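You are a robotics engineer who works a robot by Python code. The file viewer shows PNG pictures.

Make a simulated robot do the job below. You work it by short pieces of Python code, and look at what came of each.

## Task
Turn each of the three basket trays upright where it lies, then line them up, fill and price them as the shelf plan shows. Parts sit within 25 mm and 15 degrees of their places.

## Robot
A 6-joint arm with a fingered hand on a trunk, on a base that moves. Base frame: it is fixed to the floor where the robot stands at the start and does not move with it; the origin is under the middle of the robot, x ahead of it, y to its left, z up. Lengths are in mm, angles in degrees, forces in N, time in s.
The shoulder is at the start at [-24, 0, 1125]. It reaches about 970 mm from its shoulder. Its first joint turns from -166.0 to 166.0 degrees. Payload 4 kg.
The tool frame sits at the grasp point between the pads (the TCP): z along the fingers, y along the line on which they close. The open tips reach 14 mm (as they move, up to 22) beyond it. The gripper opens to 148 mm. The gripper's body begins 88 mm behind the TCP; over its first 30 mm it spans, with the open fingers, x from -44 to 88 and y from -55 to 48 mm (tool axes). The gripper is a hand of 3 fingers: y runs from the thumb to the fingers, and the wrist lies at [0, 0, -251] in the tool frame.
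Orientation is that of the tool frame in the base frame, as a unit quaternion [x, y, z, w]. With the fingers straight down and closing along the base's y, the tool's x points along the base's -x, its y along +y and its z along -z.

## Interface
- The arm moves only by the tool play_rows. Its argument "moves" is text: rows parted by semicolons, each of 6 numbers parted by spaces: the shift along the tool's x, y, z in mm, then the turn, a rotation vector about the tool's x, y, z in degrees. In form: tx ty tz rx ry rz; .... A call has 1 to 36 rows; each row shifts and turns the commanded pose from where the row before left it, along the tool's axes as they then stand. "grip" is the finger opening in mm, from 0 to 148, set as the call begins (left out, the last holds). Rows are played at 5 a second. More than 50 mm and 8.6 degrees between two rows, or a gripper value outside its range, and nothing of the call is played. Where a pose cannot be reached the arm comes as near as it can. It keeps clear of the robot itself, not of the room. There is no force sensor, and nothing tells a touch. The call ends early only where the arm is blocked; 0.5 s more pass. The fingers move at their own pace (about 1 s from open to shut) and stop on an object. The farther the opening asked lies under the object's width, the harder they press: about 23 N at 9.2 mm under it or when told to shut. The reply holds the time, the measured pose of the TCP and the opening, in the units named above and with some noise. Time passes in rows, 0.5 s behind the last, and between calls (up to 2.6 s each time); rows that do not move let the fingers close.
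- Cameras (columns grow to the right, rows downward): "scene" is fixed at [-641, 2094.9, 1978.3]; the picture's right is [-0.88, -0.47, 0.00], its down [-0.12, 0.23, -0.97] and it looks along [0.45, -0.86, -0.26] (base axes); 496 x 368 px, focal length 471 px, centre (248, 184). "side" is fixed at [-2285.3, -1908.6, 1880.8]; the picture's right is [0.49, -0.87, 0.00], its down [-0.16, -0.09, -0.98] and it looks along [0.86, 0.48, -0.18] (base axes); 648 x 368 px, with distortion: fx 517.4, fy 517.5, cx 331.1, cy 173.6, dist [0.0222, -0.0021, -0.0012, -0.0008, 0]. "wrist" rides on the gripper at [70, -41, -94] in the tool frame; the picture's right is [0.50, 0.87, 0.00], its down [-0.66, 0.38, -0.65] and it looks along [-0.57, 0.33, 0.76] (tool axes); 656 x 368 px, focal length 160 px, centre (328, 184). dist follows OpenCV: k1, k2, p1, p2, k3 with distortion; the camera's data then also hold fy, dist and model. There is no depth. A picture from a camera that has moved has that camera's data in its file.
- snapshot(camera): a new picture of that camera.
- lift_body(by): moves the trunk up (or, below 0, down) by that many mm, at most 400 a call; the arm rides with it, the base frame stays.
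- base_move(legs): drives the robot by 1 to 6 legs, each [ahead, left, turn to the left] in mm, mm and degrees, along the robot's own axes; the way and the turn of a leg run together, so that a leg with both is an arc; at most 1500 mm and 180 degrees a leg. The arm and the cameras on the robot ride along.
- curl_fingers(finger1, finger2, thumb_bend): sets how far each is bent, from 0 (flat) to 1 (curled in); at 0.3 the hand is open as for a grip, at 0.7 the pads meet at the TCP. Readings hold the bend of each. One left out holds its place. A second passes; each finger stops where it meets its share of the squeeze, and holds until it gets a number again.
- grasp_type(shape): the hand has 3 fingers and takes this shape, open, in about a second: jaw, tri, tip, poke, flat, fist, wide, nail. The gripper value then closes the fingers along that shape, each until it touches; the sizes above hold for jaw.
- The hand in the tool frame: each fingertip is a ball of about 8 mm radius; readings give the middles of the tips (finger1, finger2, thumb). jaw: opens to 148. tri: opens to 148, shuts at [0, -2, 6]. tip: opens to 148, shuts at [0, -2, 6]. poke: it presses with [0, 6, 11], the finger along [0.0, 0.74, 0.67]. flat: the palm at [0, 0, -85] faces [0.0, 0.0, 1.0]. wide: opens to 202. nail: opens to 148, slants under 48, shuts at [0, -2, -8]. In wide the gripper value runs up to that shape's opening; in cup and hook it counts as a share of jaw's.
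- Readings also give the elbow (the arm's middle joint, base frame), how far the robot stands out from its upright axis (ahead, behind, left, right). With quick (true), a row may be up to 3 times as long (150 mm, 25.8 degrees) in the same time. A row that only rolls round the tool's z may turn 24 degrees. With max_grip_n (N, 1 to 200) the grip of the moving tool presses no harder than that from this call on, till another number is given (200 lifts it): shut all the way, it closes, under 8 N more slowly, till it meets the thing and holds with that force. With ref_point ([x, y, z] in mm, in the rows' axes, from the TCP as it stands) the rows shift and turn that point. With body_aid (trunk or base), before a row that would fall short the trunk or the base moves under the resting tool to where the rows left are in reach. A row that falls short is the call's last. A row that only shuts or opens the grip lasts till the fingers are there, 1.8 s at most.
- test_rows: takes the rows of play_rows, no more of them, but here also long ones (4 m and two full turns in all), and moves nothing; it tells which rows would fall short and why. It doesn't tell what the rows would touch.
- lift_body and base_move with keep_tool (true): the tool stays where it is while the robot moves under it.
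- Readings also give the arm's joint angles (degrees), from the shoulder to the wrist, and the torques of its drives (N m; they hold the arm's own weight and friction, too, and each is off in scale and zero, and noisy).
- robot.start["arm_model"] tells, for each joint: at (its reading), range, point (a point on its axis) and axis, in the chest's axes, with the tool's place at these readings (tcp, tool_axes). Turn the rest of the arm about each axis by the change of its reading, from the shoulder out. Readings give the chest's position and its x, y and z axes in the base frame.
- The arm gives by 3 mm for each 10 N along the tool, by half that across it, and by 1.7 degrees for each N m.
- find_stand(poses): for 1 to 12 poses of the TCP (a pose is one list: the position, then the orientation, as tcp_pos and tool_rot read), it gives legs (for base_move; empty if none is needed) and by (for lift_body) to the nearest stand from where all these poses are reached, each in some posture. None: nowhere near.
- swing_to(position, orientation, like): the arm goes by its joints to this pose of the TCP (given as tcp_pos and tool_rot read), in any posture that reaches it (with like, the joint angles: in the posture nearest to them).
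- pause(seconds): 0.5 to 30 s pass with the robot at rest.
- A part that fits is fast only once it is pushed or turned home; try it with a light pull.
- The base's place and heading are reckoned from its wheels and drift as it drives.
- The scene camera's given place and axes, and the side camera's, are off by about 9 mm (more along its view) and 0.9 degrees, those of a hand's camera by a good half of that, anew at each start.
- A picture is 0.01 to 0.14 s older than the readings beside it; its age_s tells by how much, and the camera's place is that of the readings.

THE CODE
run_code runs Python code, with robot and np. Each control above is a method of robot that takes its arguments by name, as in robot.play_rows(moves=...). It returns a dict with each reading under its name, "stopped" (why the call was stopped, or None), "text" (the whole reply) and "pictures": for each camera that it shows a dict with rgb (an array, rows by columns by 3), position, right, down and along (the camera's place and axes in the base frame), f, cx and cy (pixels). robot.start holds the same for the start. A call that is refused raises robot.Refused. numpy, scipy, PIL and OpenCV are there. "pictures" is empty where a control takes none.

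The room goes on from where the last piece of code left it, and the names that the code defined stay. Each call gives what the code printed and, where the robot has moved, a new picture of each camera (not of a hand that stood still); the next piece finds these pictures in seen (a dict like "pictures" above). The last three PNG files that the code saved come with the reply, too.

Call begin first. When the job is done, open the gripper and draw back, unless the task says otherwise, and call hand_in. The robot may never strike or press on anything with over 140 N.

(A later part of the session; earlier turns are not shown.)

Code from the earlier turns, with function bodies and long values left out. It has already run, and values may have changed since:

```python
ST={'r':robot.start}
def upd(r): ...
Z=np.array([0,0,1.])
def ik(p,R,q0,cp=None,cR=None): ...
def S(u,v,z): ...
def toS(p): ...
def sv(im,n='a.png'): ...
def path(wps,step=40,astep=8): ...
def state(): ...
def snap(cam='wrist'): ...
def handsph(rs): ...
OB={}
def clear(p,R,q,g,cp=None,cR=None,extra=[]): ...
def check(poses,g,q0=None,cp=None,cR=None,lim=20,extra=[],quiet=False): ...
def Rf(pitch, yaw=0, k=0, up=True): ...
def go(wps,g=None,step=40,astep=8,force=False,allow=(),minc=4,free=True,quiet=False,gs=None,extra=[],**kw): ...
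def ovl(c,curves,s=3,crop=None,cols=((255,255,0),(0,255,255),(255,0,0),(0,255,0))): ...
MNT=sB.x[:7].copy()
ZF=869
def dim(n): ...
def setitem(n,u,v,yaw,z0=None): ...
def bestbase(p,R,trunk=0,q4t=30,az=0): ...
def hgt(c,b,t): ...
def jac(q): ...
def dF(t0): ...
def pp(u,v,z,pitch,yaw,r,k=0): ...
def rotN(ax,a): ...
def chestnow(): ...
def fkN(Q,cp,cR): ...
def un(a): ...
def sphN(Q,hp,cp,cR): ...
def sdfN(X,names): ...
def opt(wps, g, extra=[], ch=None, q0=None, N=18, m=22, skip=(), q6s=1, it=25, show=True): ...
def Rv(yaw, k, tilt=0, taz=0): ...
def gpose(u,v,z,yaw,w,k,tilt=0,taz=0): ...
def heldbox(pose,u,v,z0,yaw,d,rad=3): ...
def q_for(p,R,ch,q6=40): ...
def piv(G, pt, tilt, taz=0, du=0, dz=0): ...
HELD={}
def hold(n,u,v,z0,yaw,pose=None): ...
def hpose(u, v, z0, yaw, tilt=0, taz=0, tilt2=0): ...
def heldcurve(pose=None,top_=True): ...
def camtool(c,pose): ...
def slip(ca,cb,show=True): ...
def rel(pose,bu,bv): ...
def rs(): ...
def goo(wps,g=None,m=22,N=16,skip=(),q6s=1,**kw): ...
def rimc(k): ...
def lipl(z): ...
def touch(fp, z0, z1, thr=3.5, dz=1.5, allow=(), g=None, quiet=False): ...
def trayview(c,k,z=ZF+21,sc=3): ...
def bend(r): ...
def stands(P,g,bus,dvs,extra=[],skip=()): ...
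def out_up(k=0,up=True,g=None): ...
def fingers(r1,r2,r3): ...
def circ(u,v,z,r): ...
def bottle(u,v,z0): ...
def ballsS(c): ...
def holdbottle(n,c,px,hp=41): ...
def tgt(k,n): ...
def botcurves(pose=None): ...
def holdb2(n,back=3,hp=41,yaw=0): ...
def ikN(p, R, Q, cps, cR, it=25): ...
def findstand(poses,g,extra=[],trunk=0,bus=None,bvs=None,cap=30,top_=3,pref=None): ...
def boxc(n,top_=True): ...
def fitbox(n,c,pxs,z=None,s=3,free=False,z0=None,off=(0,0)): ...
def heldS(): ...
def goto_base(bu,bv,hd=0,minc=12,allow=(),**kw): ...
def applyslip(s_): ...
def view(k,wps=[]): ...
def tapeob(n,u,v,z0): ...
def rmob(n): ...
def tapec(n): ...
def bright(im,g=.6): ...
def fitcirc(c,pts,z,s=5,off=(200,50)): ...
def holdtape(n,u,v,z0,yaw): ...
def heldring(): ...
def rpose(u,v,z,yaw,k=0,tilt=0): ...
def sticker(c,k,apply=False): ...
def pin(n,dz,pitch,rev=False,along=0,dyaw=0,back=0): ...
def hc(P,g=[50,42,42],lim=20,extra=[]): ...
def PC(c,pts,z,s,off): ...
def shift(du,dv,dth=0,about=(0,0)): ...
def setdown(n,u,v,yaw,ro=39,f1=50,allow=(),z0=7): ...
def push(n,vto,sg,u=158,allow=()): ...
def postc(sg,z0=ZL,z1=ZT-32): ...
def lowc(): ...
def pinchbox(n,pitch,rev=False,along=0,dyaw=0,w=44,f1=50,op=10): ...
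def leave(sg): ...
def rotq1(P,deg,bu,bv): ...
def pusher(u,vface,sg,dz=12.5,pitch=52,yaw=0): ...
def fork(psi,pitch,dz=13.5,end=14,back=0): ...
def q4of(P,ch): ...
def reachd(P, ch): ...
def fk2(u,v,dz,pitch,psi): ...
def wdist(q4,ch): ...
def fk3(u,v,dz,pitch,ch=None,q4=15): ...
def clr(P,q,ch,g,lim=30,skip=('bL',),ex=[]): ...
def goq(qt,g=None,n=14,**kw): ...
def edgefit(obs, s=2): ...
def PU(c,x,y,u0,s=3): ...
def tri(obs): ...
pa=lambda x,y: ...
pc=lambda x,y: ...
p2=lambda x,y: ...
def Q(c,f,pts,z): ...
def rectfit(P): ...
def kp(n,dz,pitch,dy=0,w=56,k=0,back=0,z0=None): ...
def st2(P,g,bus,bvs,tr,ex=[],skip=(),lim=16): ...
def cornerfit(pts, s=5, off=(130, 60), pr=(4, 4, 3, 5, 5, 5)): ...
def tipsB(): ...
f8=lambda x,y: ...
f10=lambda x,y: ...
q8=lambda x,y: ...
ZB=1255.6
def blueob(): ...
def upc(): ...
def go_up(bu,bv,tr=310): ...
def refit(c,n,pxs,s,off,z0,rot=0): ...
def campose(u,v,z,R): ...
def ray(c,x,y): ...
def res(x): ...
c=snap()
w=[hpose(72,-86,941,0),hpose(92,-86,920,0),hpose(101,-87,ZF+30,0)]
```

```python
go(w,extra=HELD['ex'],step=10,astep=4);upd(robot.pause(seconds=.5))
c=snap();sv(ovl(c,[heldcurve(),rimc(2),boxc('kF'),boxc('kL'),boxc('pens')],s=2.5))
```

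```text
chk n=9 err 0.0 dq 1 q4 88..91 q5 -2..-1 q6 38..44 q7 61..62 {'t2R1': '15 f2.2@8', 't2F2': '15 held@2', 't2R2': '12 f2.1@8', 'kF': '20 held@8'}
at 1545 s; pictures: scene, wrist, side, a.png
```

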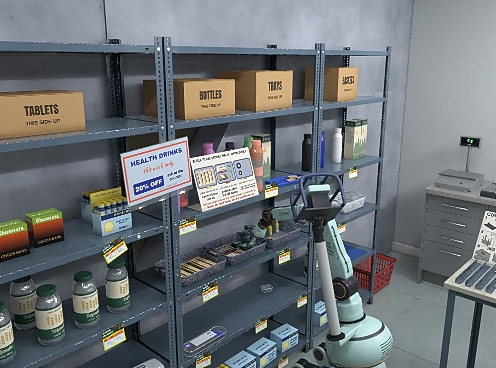

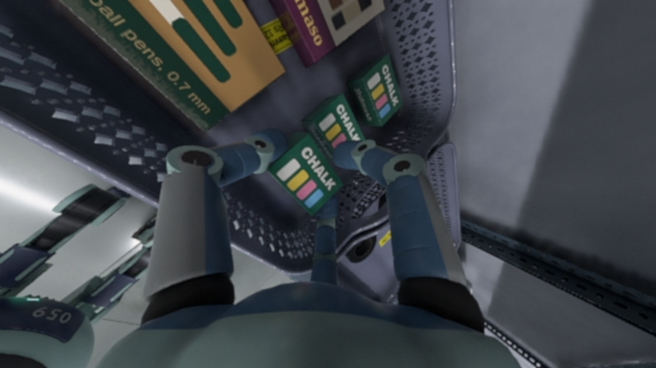

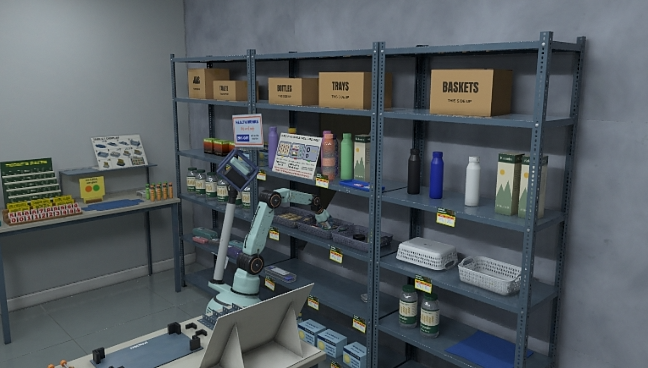

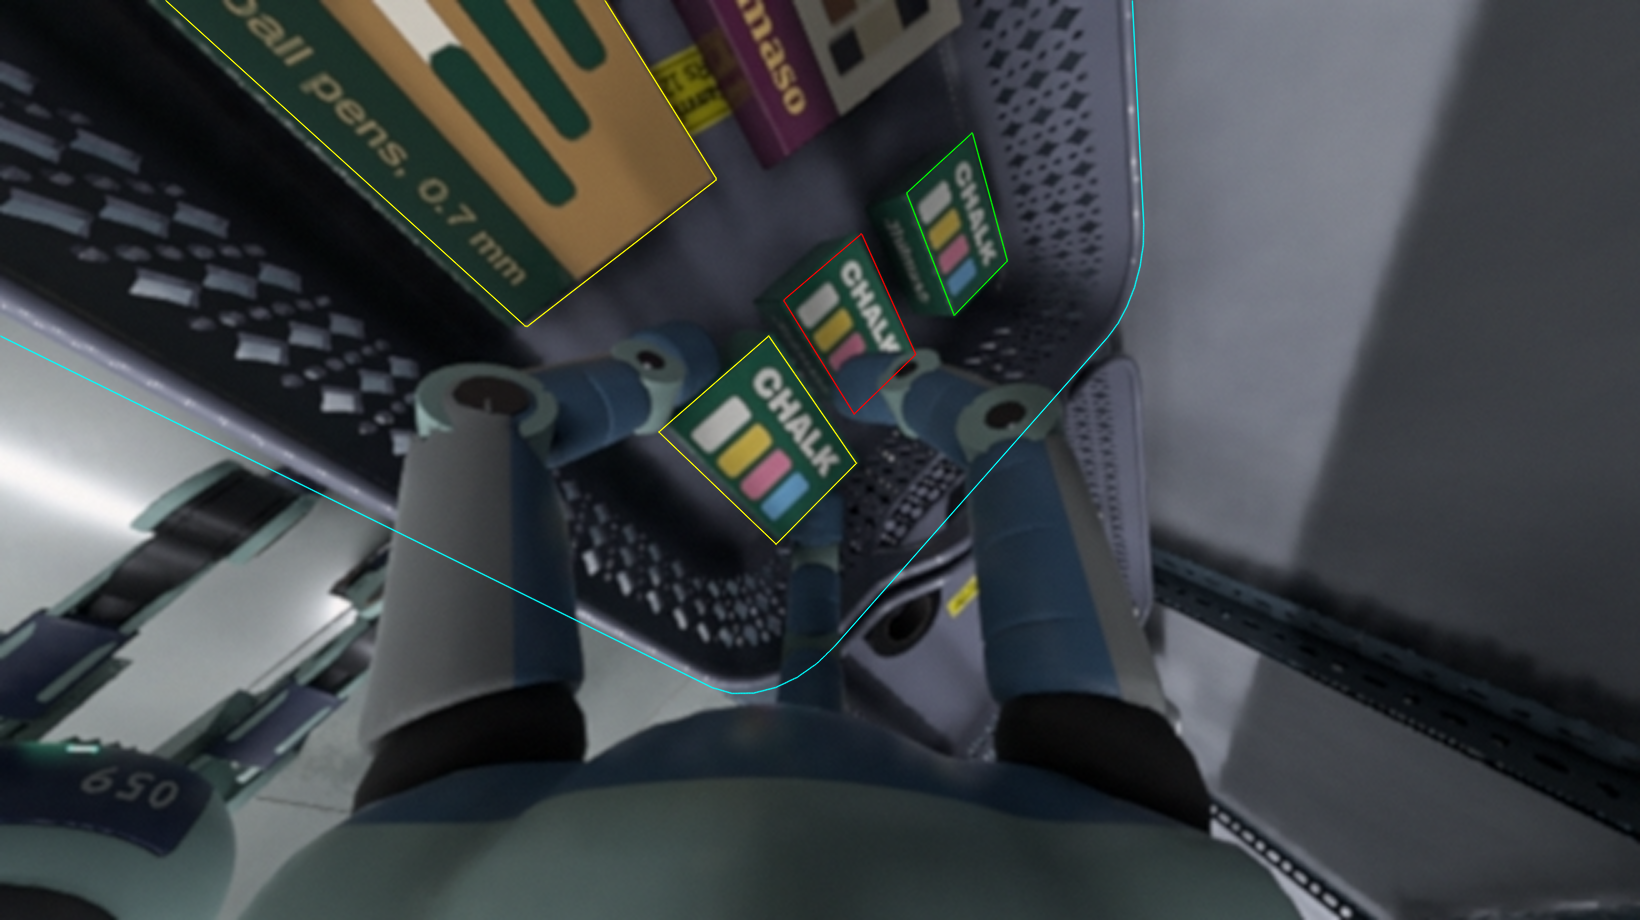

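```python
setdown('kM',101,-88,0,ro=43.5,f1=18,allow=('t2R0','t2R1','t2R2','pens','t2Rh','t2F2','kF'))
state()
c=snap();sv(ovl(c,[boxc('kM'),rimc(2),boxc('kF'),boxc('kL'),boxc('pens')],s=2.5))
```

```text
chk n=2 err 0.0 dq 1 q4 90..91 q5 -1..-1 q6 35..37 q7 61..61 {'bT': '18 held@1', 't2R0': '13 f2.2@1', 't2F1': '17 f2.1@1', 't2R1': '9 f2.1@1', 't2F2': '11 f2.0@1', 't2R2': '8 f2.1@1', 'pens': '15 f3.2@1', 'kF': '18 tip1@1'}
touch [(874.5, -1.3), (873.0, -0.6), (871.5, -0.6), (870.0, 0.9), (868.5, 0.9), (867.0, 4.8)]
t 1552.4 tcpS [112.81 -85.79 929.7 ] z [0.58, -0.0, -0.81] y [0.41, -0.86, 0.29] gap 39.5 q [-2.1  3.5 89.5 -2.1 37.3 62.2] trunk -3.0
at 1552 s; pictures: scene, wrist, side, a.png
```

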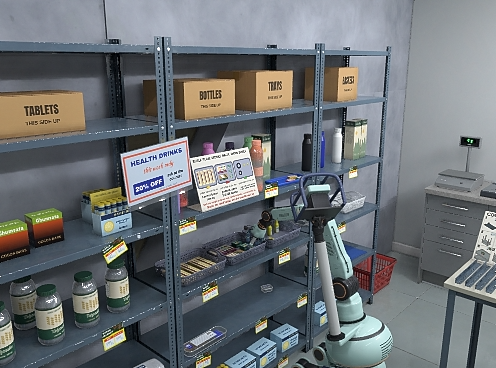

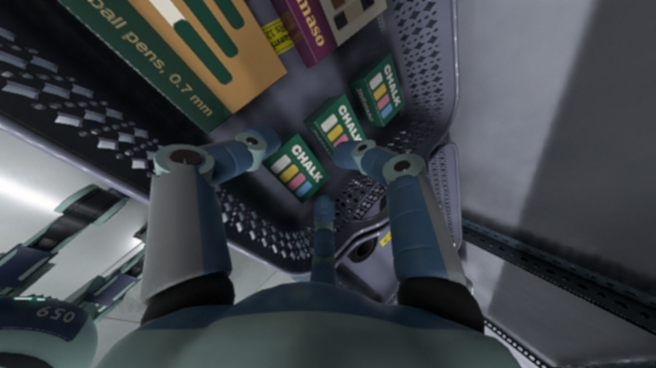

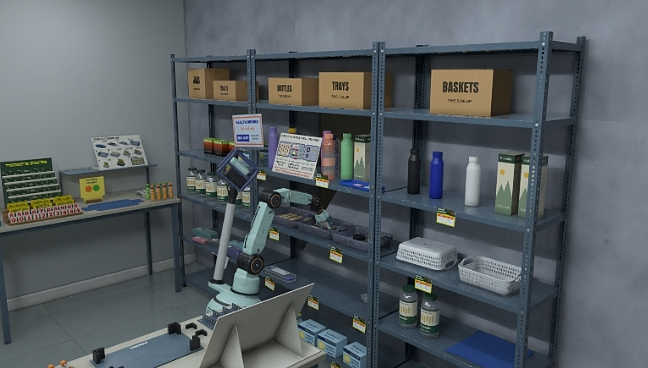

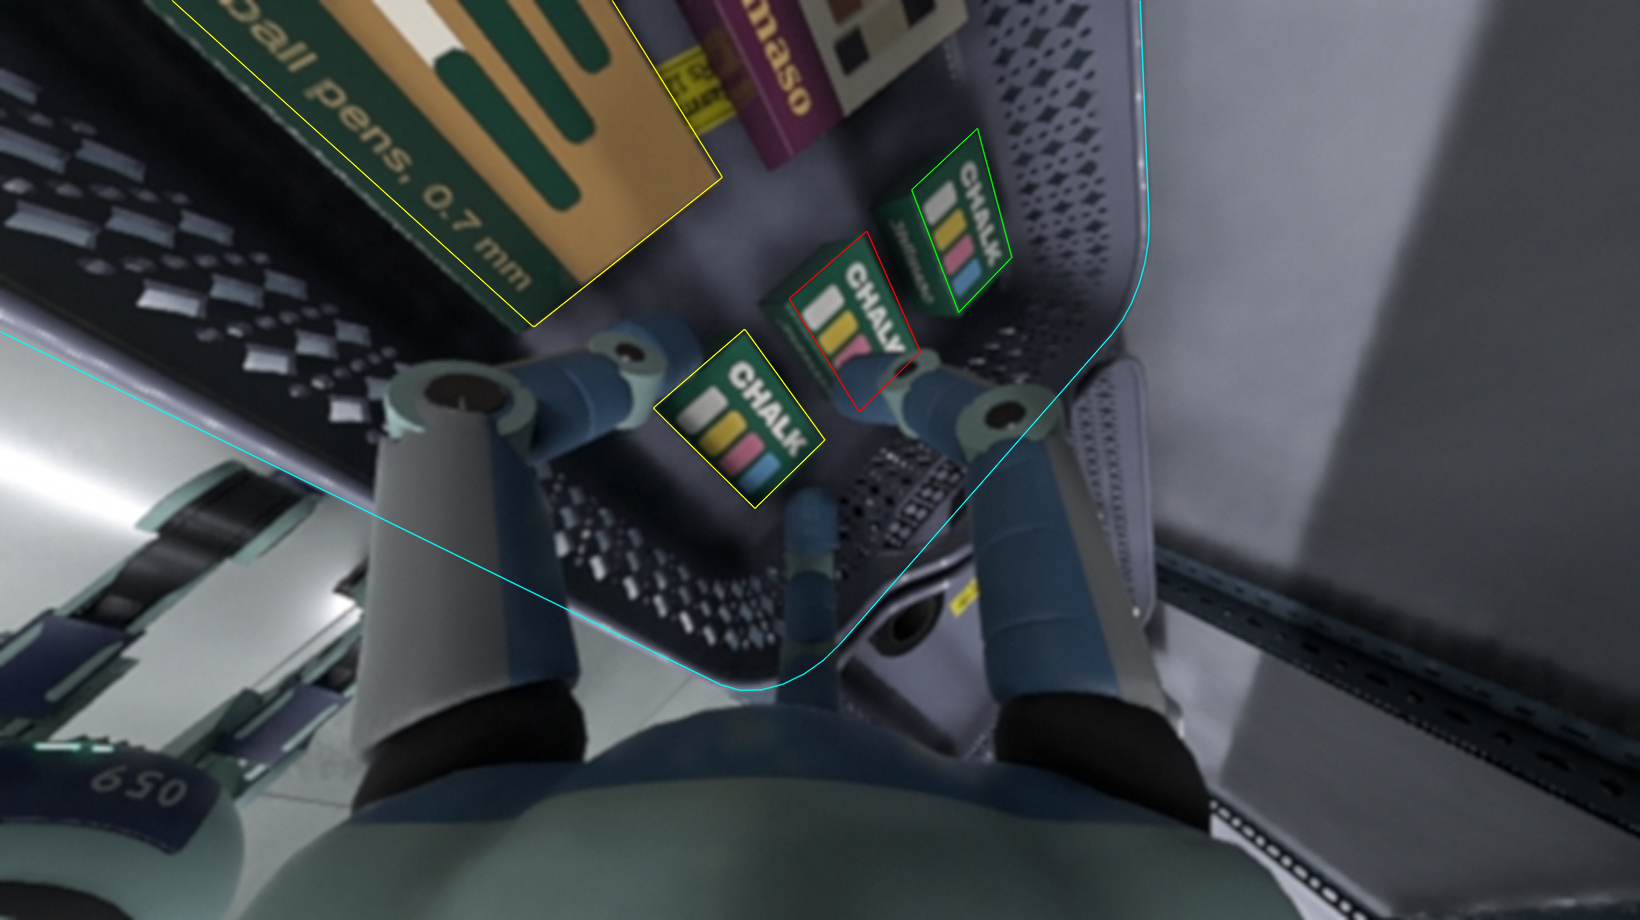

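```python
c=view(2,[(S(70,-70,975),Rf(48,0,0,True))]);sv(trayview(c,2));state()
```

```text
opt {'t2R1': '9 f2.2@0.0', 't2F2': '15 f2.1@0.0', 't2R2': '9 f2.1@0.0', 'kM': '9 tip2@0.0'} q [-19. -13.  89. -26.  35.  61.] [ -2.   4. 100.  -1.  38. 150.]
t 1557.7 tcpS [  29.18   -1.58 1019.3 ] z [0.7, 0.01, -0.71] y [-0.35, -0.87, -0.35] gap 147.0 q [-18.8 -12.7 100.1 -25.2  37.9 149.5] trunk -3.0
at 1558 s; pictures: scene, wrist, side, a.png
```

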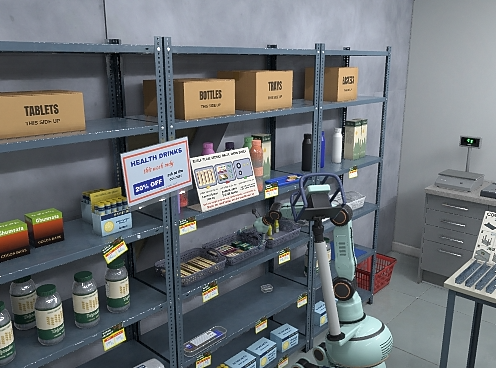

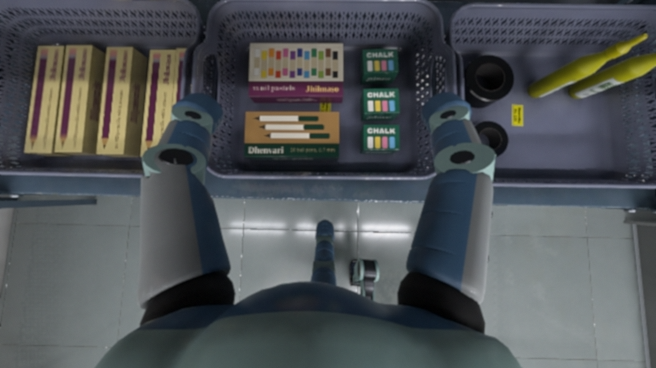

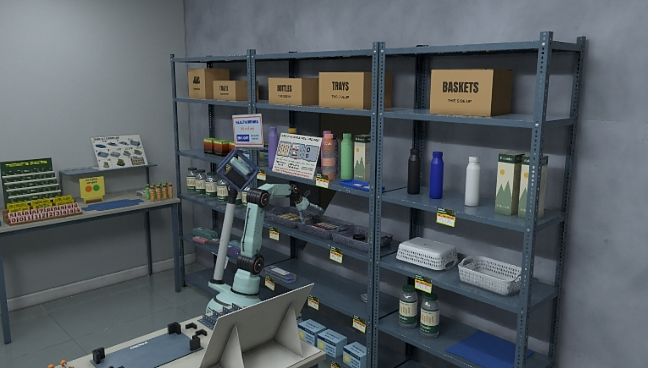

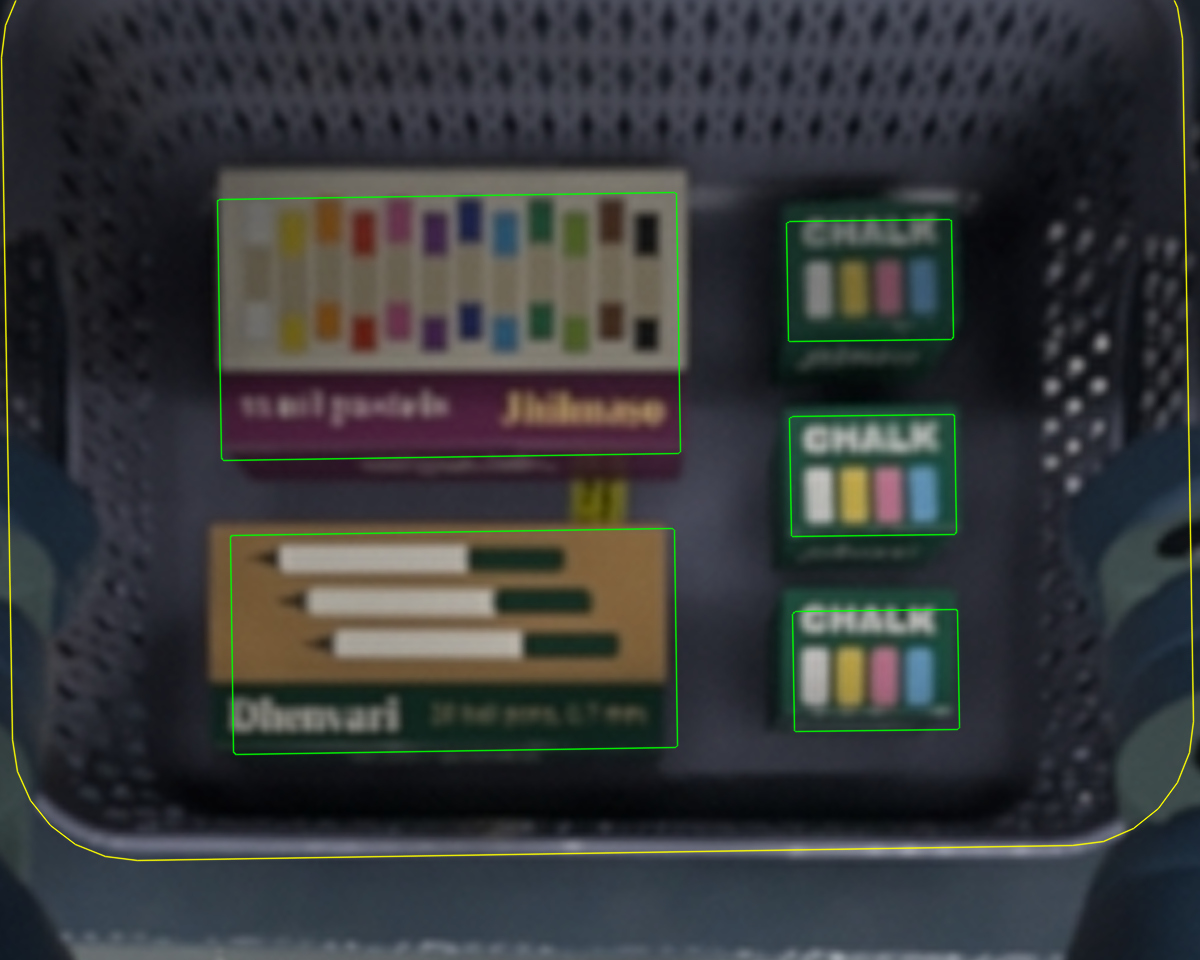

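```python
fingers(45,45,45)
goo([(S(-20,-60,1020),Rf(48,0,0,True))]);go_up(-585,-365);state()
go([(S(30,-385,1350),Rf(54,-4,0,True))],step=30);fingers(50,60,60);upd(robot.pause(seconds=.5));c=snap()
sv(ovl(c,upc(),s=5,crop=(200,0,500,260)))
```

```text
opt {} q [-19. -21. 100. -26.  38.  73.] [ -9. -13. 107. -11.  39. 150.]
base [-601.05  -92.09   -1.08]
opt {} q [ -9. -21. 101. -11.  38.  61.] [ -1. -18. 107.  -1.  44.  73.]
None
base [-584.5  -370.86   -0.78]
t 1572.6 tcpS [ -75.04 -369.86 1344.3 ] z [0.64, -0.01, -0.77] y [0.38, -0.87, 0.32] gap 63.3 q [ -1.   -9.  101.3  -0.5  43.1  60.4] trunk -311.0
chk n=4 err 0.0 dq 7 q4 77..101 q5 -2..-0 q6 43..53 q7 60..64 {}
at 1575 s; pictures: scene, wrist, side, a.png
```

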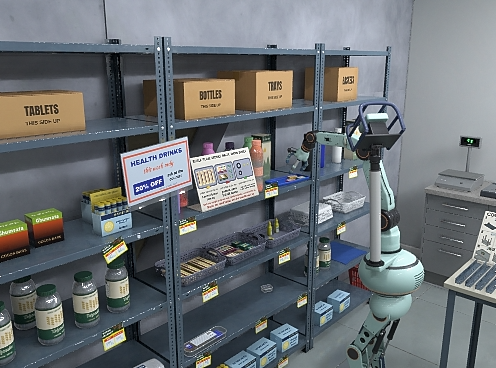

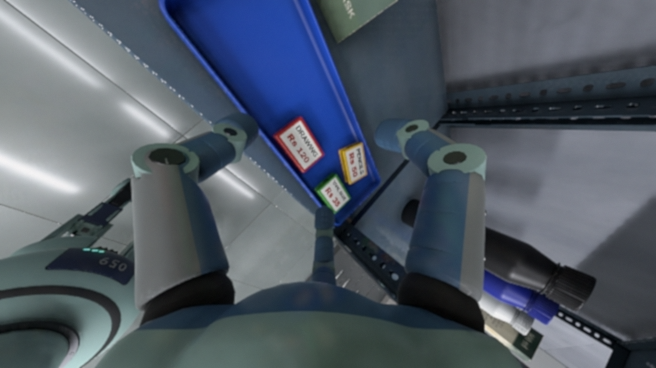

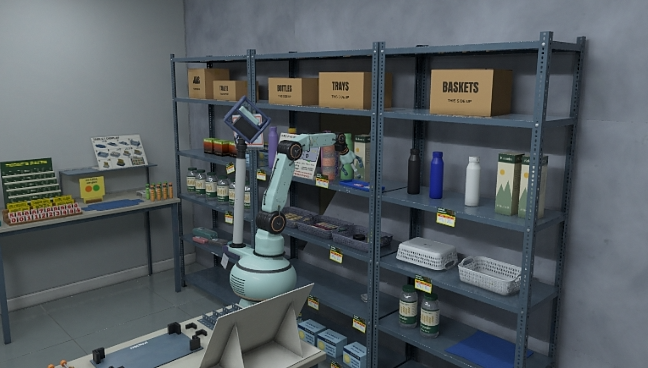

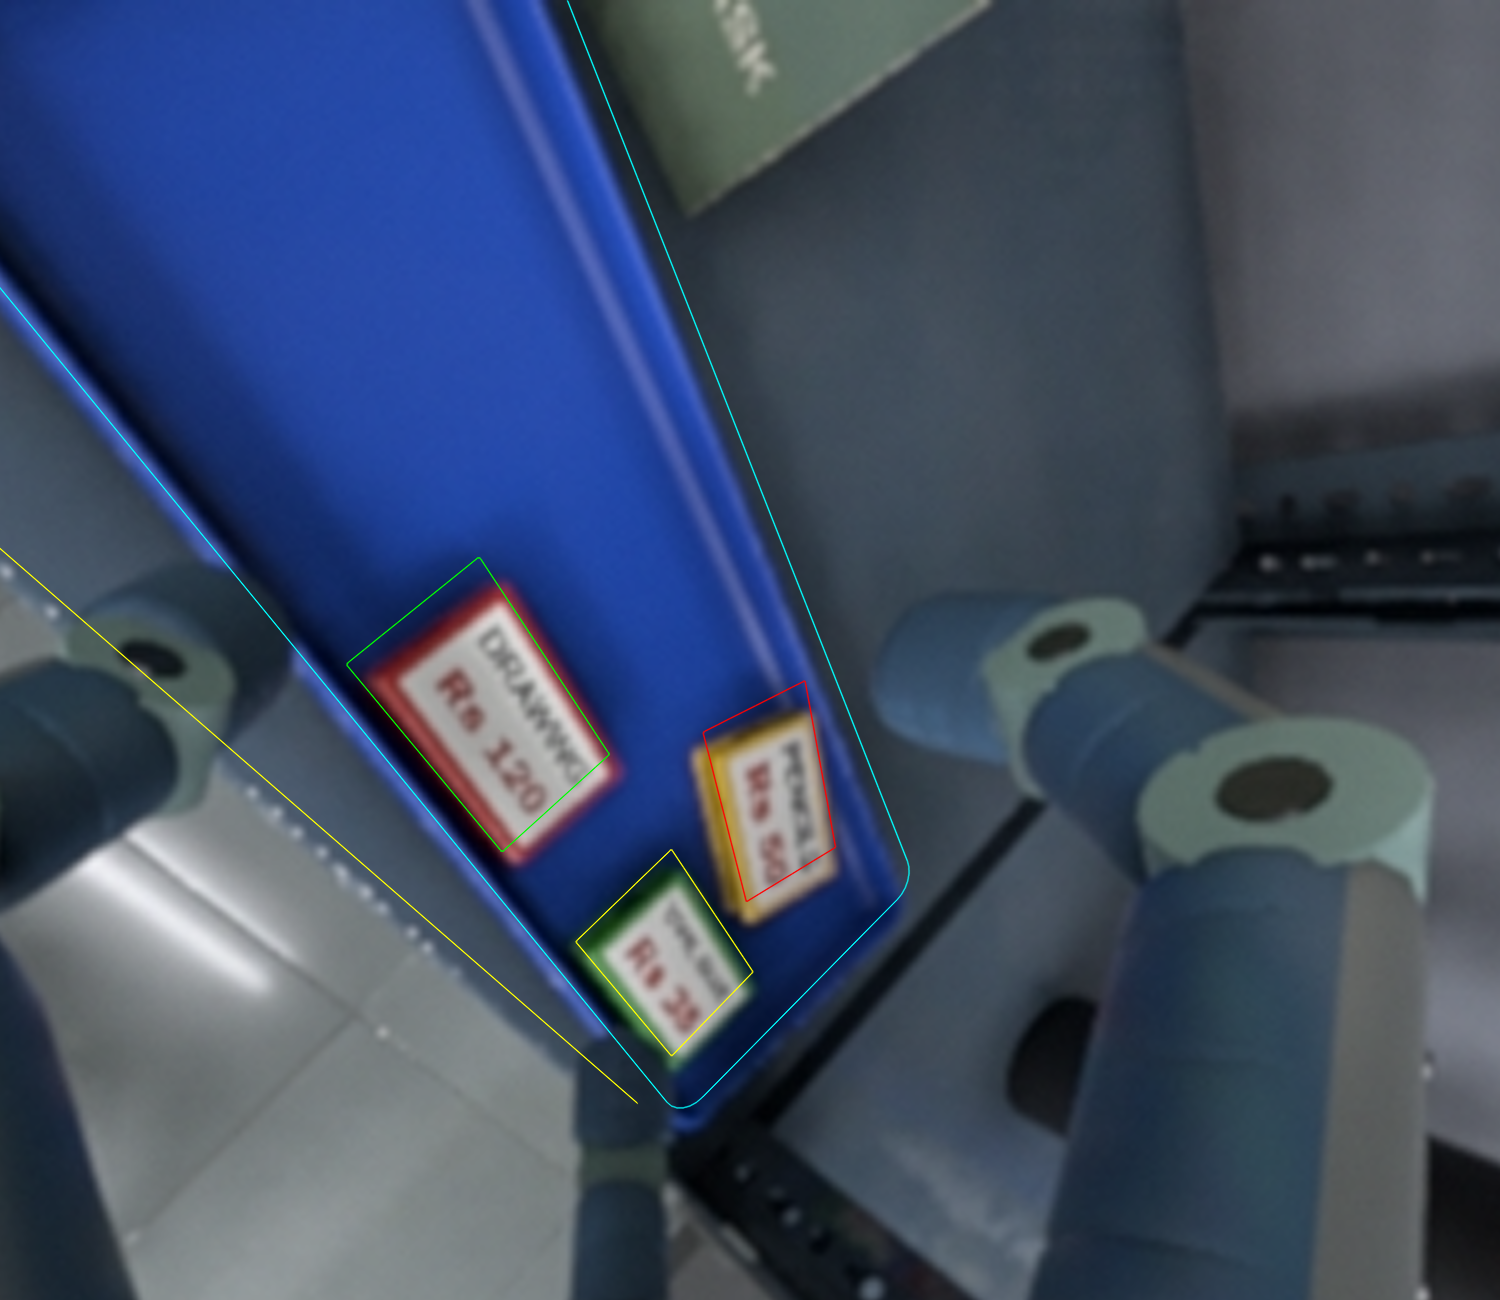

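```python
refit(c,'tY',[(812,714),(838,875),(752,924),(709,758)],5,(200,0),ZB)
fitbox('tR',c,[(507,582),(622,773),(522,862),(376,682)],s=5,off=(200,0),z0=ZB)
print({k:(v[0].round(0).tolist(),v[1].round(0).tolist()) for k,v in OB.items() if v[0][2]>1200})
print([ (a.round(0).tolist(),r,n) for a,r,n in handsph([45,45,45]) if not n.startswith('f')])
print(MNT)
```

```text
tY [  93.1 -472.6  -21.9   38.    56. ] res 1.2
shift [-3.4 -8.7 -1.5]
tR [  51.2 -383.9   -5.7   38.    56. ] res 1.2
{'bU': ([190.0, 0.0, 1233.0], [190.0, 1750.0, 19.0]), 'b4': ([190.0, 0.0, 1609.0], [190.0, 1750.0, 16.0]), 'tagUL': ([0.0, 474.0, 1219.0], [4.0, 54.0, 41.0]), 'tagUR': ([0.0, -134.0, 1268.0], [4.0, 58.0, 46.0]), 'plan': ([65.0, 185.0, 1382.0], [65.0, 215.0, 138.0]), 'sign': ([0.0, 685.0, 1525.0], [10.0, 215.0, 135.0]), 'flask': ([218.0, -288.0, 1402.0], [46.0, 46.0, 158.0]), 'green': ([202.0, -162.0, 1402.0], [42.0, 42.0, 158.0]), 'orange': ([90.0, -92.0, 1402.0], [45.0, 48.0, 158.0]), 'blF': ([23.0, -382.0, 1260.0], [2.0, 144.0, 8.0]), 'blB': ([137.0, -393.0, 1260.0], [2.0, 144.0, 8.0]), 'blL': ([95.0, -247.0, 1260.0], [60.0, 2.0, 8.0]), 'blR': ([65.0, -528.0, 1260.0], [60.0, 2.0, 8.0]), 'bl0': ([80.0, -388.0, 1254.0], [60.0, 144.0, 2.0]), 'tY': ([96.0, -464.0, 1262.0], [19.0, 28.0, 6.0]), 'tR': ([51.0, -384.0, 1262.0], [19.0, 28.0, 6.0]), 'tG': ([40.0, -476.0, 1262.0], [19.0, 28.0, 6.0])}
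[([39.0, 22.0, 6.0], 8, 'tip1'), ([-39.0, 22.0, 6.0], 8, 'tip2'), ([0.0, -45.0, 6.0], 8, 'tip3'), ([30.0, 0.0, -106.0], 21, 'palm'), ([26.0, 15.0, -106.0], 21, 'palm'), ([15.0, 26.0, -106.0], 21, 'palm'), ([0.0, 30.0, -106.0], 21, 'palm'), ([-15.0, 26.0, -106.0], 21, 'palm'), ([-26.0, 15.0, -106.0], 21, 'palm'), ([-30.0, 0.0, -106.0], 21, 'palm'), ([-26.0, -15.0, -106.0], 21, 'palm'), ([-15.0, -26.0, -106.0], 21, 'palm'), ([-0.0, -30.0, -106.0], 21, 'palm'), ([15.0, -26.0, -106.0], 21, 'palm'), ([26.0, -15.0, -106.0], 21, 'palm'), ([70.0, -41.0, -102.0], 20, 'cam'), ([50.0, -29.0, -108.0], 14, 'cam'), ([0, 0, -135], 38, 'wrist'), ([0, 0, -160], 38, 'wrist'), ([0, 0, -185], 38, 'wrist'), ([0, 0, -210], 38, 'wrist'), ([0, 0, -235], 38, 'wrist')]
[ 3.64 10.76  1.96 -0.02  0.1   0.17  0.14]
at 1575 s; pictures: none, as the robot has not moved
```

```python
q0=np.array(ST['r']['joint angles'])
for yaw,pitch,cp_ in((-50,35,(20,-318,1293)),(-60,40,(35,-312,1295)),(-70,45,(45,-310,1295)),(-70,55,(45,-315,1292)),(-80,60,(50,-315,1290))):
    P=campose(*cp_,Rf(pitch,yaw,1,True));q,e=ik(*P,q0)
    print(yaw,pitch,toS(P[0]),{k:(round(float(x[0])),x[1]) for k,x in clear(*P,q,[45,45,45]).items() if x[0]<30},q.round(0),round(e,1))
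```

```text
-50 35 [  99.79 -412.3  1305.53] {'bU': (24, 'tip3'), 'blF': (12, 'cam'), 'blB': (11, 'tip1'), 'bl0': (20, 'tip3'), 'tY': (19, 'tip3'), 'tR': (15, 'f3.2'), 'tG': (17, 'tip3')} [-12.  25.   0.  70. -56.  61.  21.] 0.0
-60 40 [  97.51 -419.27 1296.72] {'bU': (16, 'tip3'), 'blF': (12, 'cam'), 'blB': (3, 'tip1'), 'bl0': (12, 'tip3'), 'tY': (21, 'tip3'), 'tR': (8, 'f3.2'), 'tG': (13, 'tip3')} [-12.  32.   0.  58. -50.  73.  21.] 0.0
-70 45 [  87.83 -426.19 1285.89] {'bU': (6, 'tip3'), 'blF': (1, 'f3.1'), 'blB': (0, 'f1.2'), 'bl0': (2, 'tip3'), 'tR': (1, 'f3.1'), 'tG': (12, 'tip3')} [-11.  38.   0.  46. -45.  84.  22.] 0.0
-70 55 [  86.64 -427.94 1261.53] {'bU': (-16, 'tip3'), 'blF': (-10, 'f3.1'), 'blB': (2, 'f1.2'), 'bl0': (-6, 'f3.1'), 'tY': (7, 'tip2'), 'tR': (-4, 'f3.1'), 'tG': (16, 'tip3')} [ -8.  39.   0.  43. -35.  85.  17.] 0.0
-80 60 [  70.86 -430.38 1249.15] {'bU': (-27, 'tip1'), 'blF': (-3, 'f3.1'), 'blB': (9, 'f1.1'), 'bl0': (-7, 'f1.1'), 'tY': (-9, 'tip2'), 'tR': (9, 'f3.1'), 'tG': (11, 'tip2')} [ -6.  42.   0.  37. -30.  93.  23.] 0.0
at 1575 s; pictures: none, as the robot has not moved
```

```python
fingers(45,45,45)
P=campose(22,-318,1296,Rf(35,-52,1,True))
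goo([(S(40,-400,1350),Rf(45,-25,1,True)),(P[0]+25*Z,P[1])],m=18,quiet=False);go([P],step=10);upd(robot.pause(seconds=.5));ct1=snap()
sv(ovl(ct1,[],s=3));sv(ovl(ct1,[],s=7,crop=(200,0,460,160)),'b.png');print(toS(ct1['position']))
```

```text
opt {} q [-13.  10.  64. -54.  54.  18.] [-0. 26. 76. -2. 66. 64.]
chk n=15 err 0.0 dq 4 q4 64..76 q5 -54..-2 q6 53..66 q7 18..64 {'blF': '18 f3.2@8', 'tR': '18 tip3@7'}
chk n=3 err 0.0 dq 2 q4 63..68 q5 -56..-54 q6 64..66 q7 18..22 {'blF': '14 cam@2', 'blB': '14 tip1@2', 'tR': '18 f3.2@2', 'tG': '18 tip3@2'}
[  25.74 -317.01 1309.31]
at 1581 s; pictures: scene, wrist, side, a.png, b.png
```

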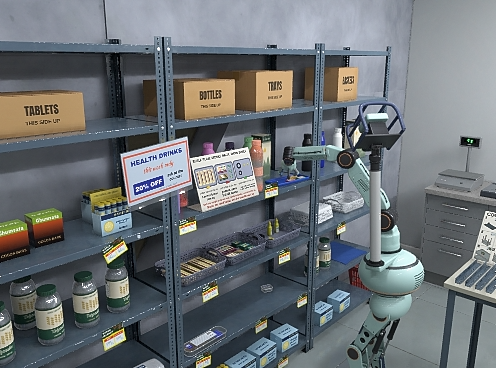

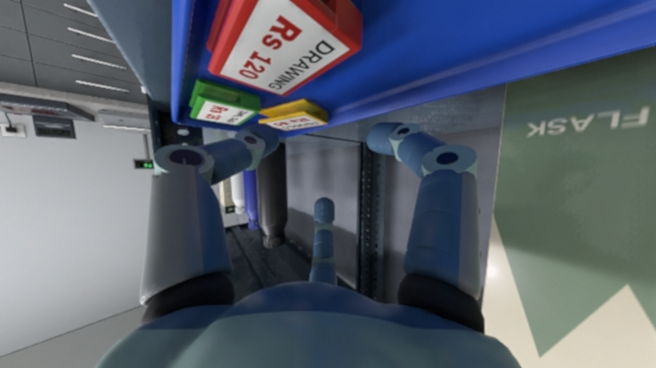

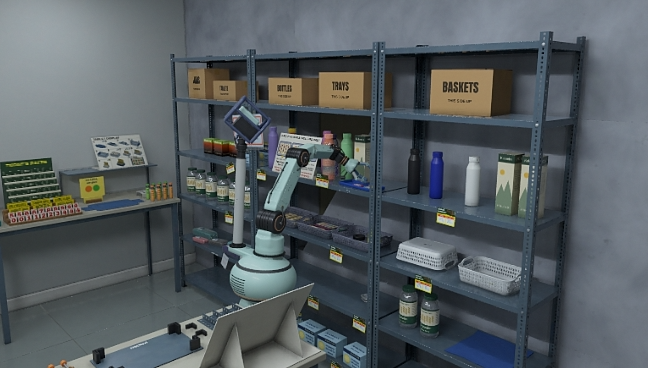

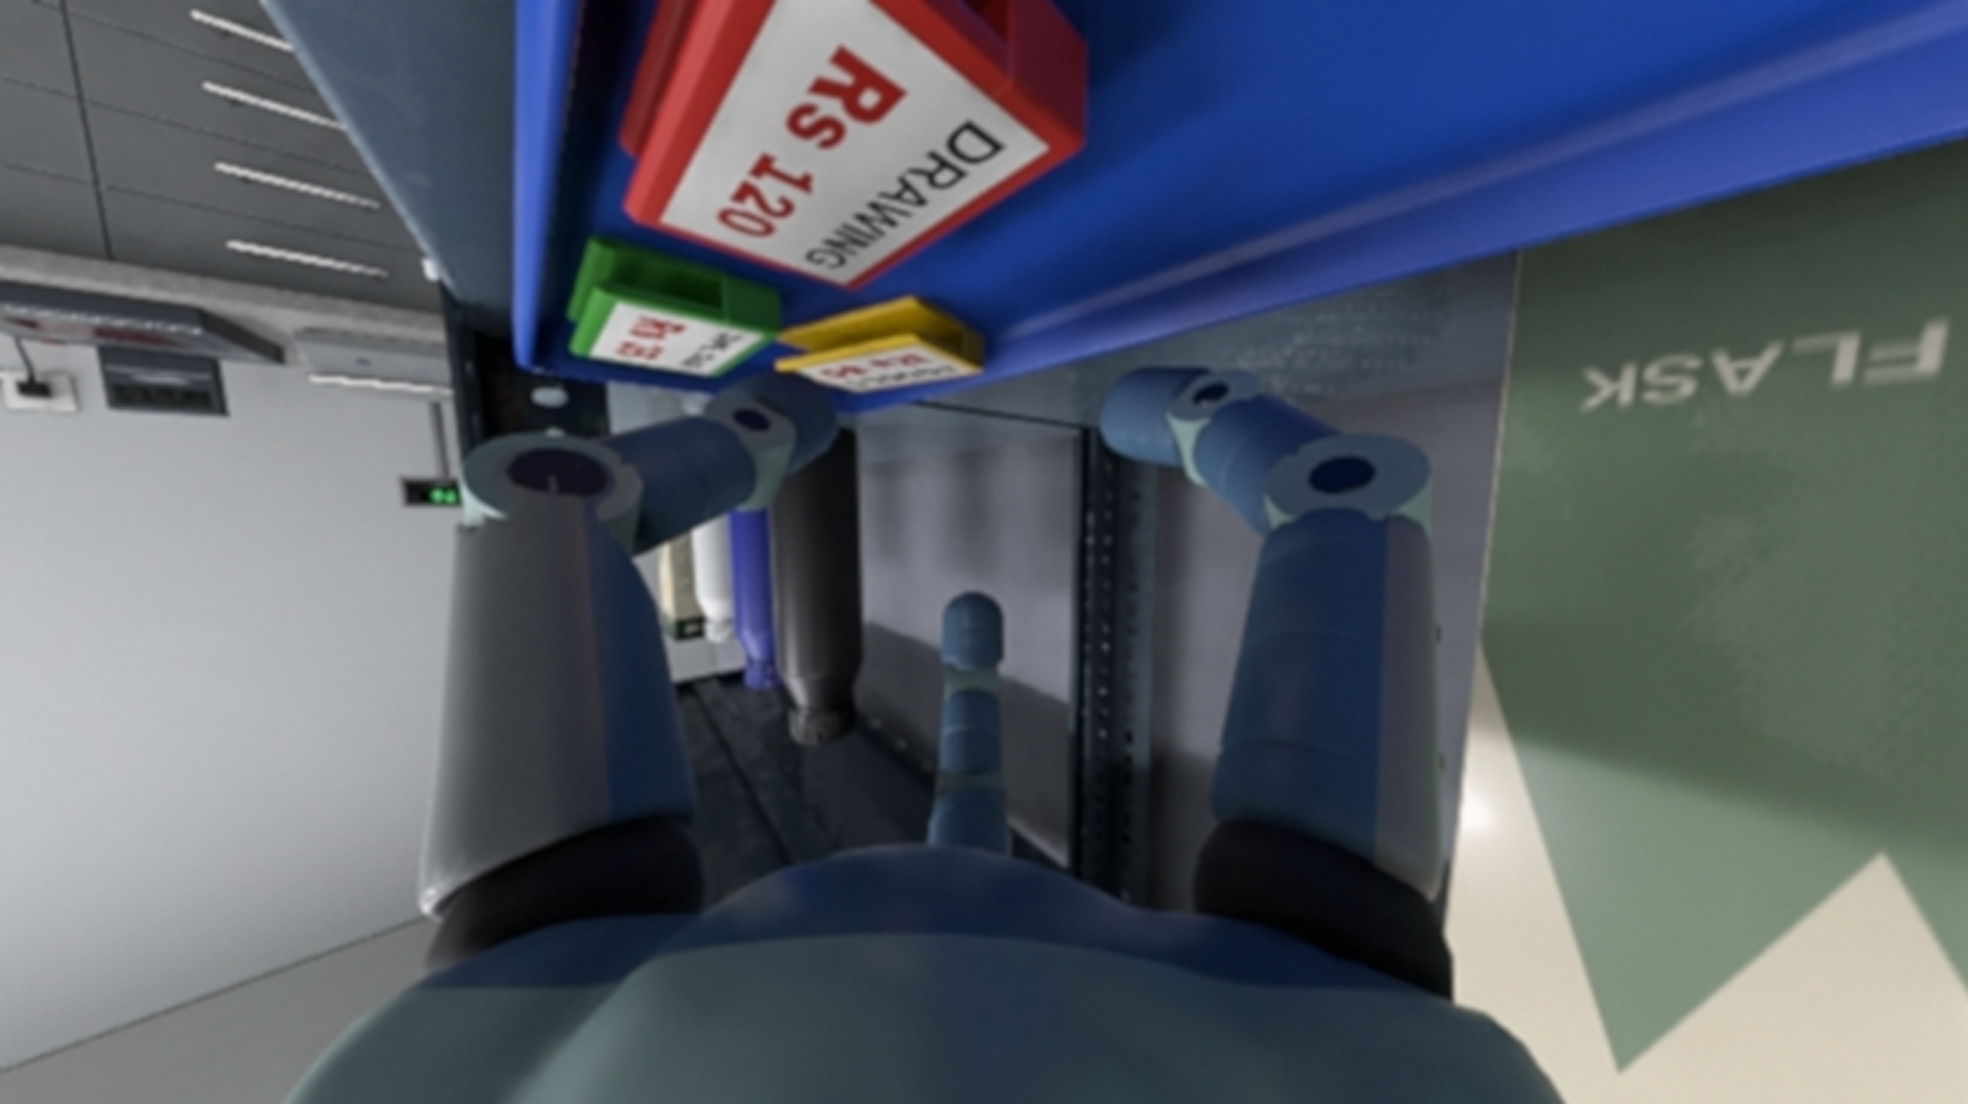

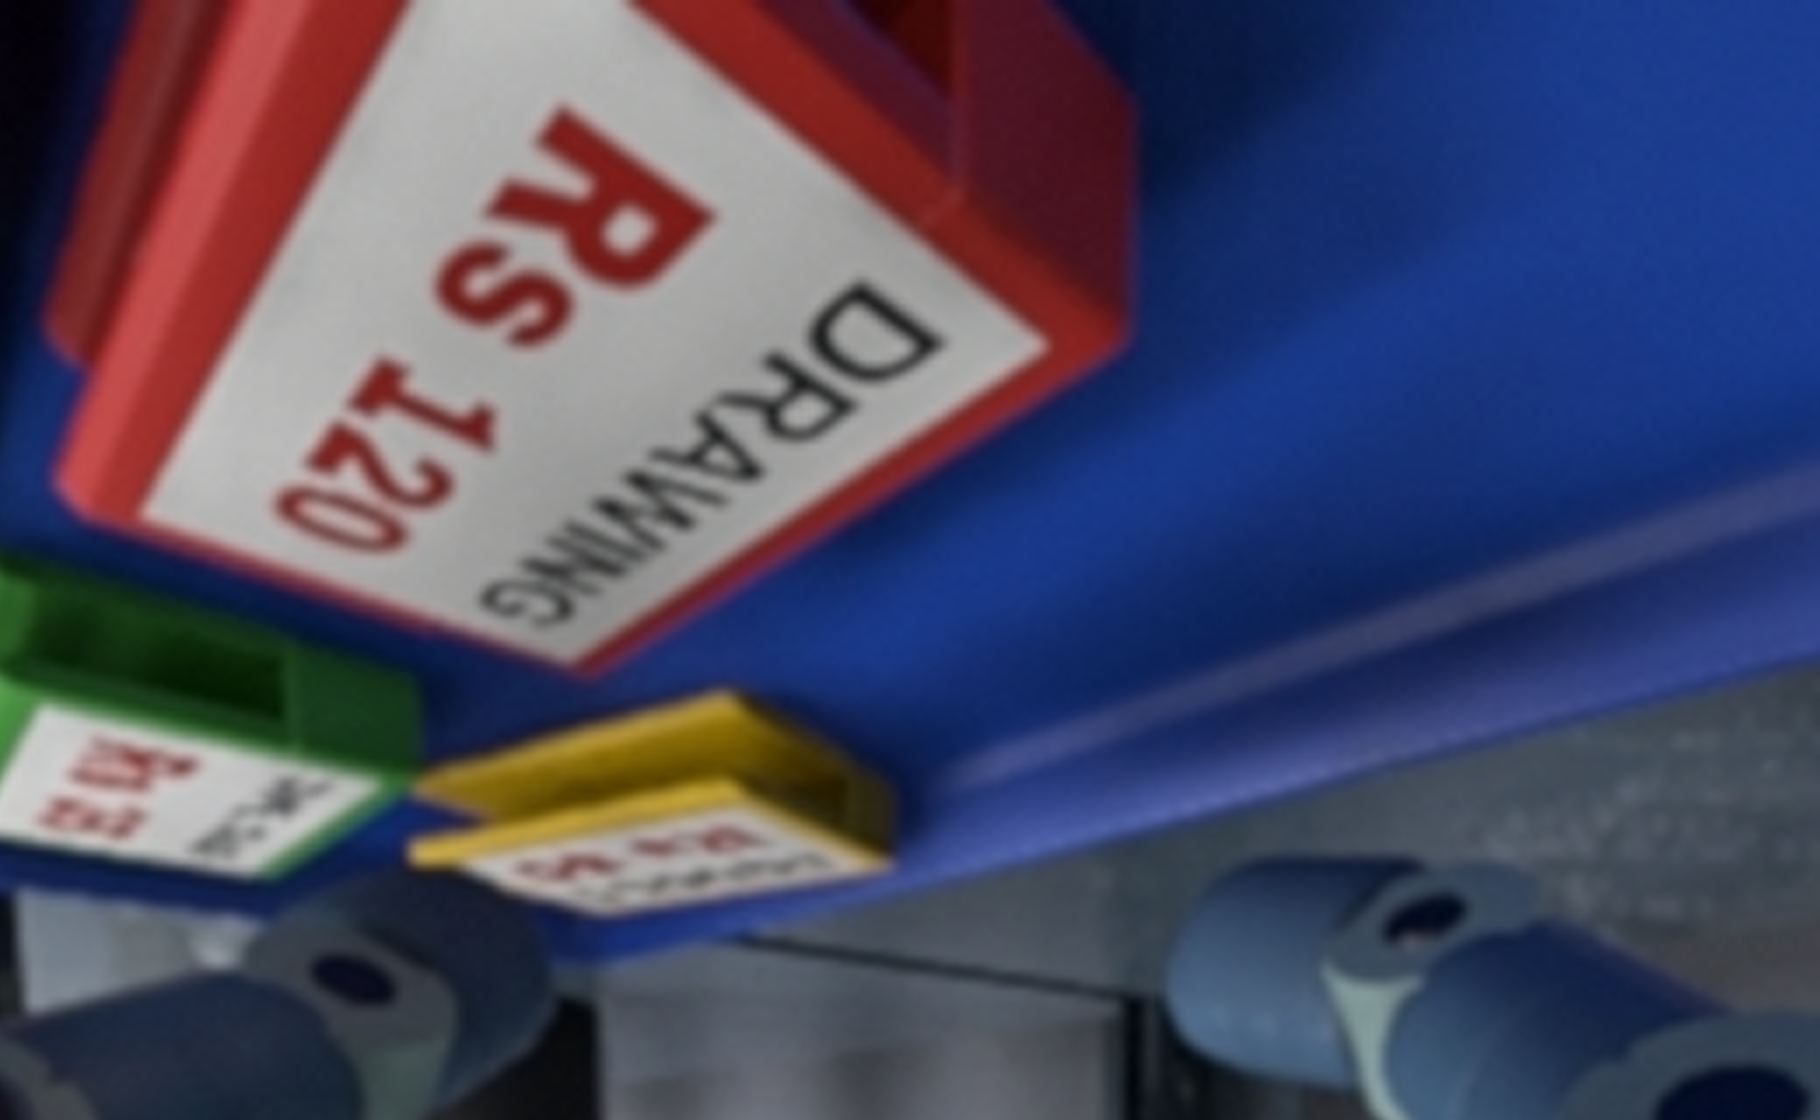

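```python
for cp_,pt,yw in(((35,-295,1292),36,-68),((30,-298,1290),36,-62),((40,-290,1290),36,-75)):
    P=campose(*cp_,Rf(pt,yw,1,True));q,e=ik(*P,np.array(ST['r']['joint angles']))
    print(yw,pt,toS(P[0]),{k:(round(float(x[0])),x[1]) for k,x in clear(*P,q,[45,45,45]).items() if x[0]<40},q.round(0),round(e,1))
```

```text
-68 36 [  81.82 -409.53 1302.38] {'bU': (21, 'tip3'), 'blF': (6, 'f3.2'), 'blB': (13, 'f1.2'), 'blL': (34, 'cam'), 'bl0': (17, 'tip3'), 'tR': (6, 'f3.2'), 'tG': (26, 'tip3')} [-15.  34.   0.  55. -55.  81.  28.] 0.0
-62 36 [  88.53 -407.01 1300.38] {'bU': (19, 'tip3'), 'blF': (7, 'cam'), 'blB': (10, 'f1.2'), 'blL': (36, 'cam'), 'bl0': (15, 'tip3'), 'tY': (34, 'tip3'), 'tR': (4, 'f3.2'), 'tG': (25, 'tip3')} [-15.  31.   0.  60. -55.  75.  26.] 0.0
-75 36 [  72.51 -409.38 1300.38] {'bU': (19, 'tip3'), 'orange': (28, 'j6'), 'blF': (3, 'f3.2'), 'blB': (15, 'f1.2'), 'blL': (28, 'cam'), 'bl0': (15, 'tip3'), 'tY': (37, 'tip1'), 'tR': (3, 'tip3'), 'tG': (30, 'tip3')} [-15.  38.   0.  49. -55.  89.  30.] 0.0
at 1581 s; pictures: none, as the robot has not moved
```

```python
fingers(30,30,25)
P=campose(33,-296,1295,Rf(36,-66,1,True));go([P],step=10,astep=5);upd(robot.pause(seconds=.5));ct2=snap()
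sv(ovl(ct2,[],s=7,crop=(220,0,480,160)),'b.png');print(toS(ct2['position']))
```

```text
chk n=3 err 0.0 dq 5 q4 56..68 q5 -56..-55 q6 64..80 q7 22..27 {'blF': '12 cam@2', 'tR': '15 f3.2@2'}
[  38.6  -296.66 1305.1 ]
at 1584 s; pictures: scene, wrist, side, b.png
```

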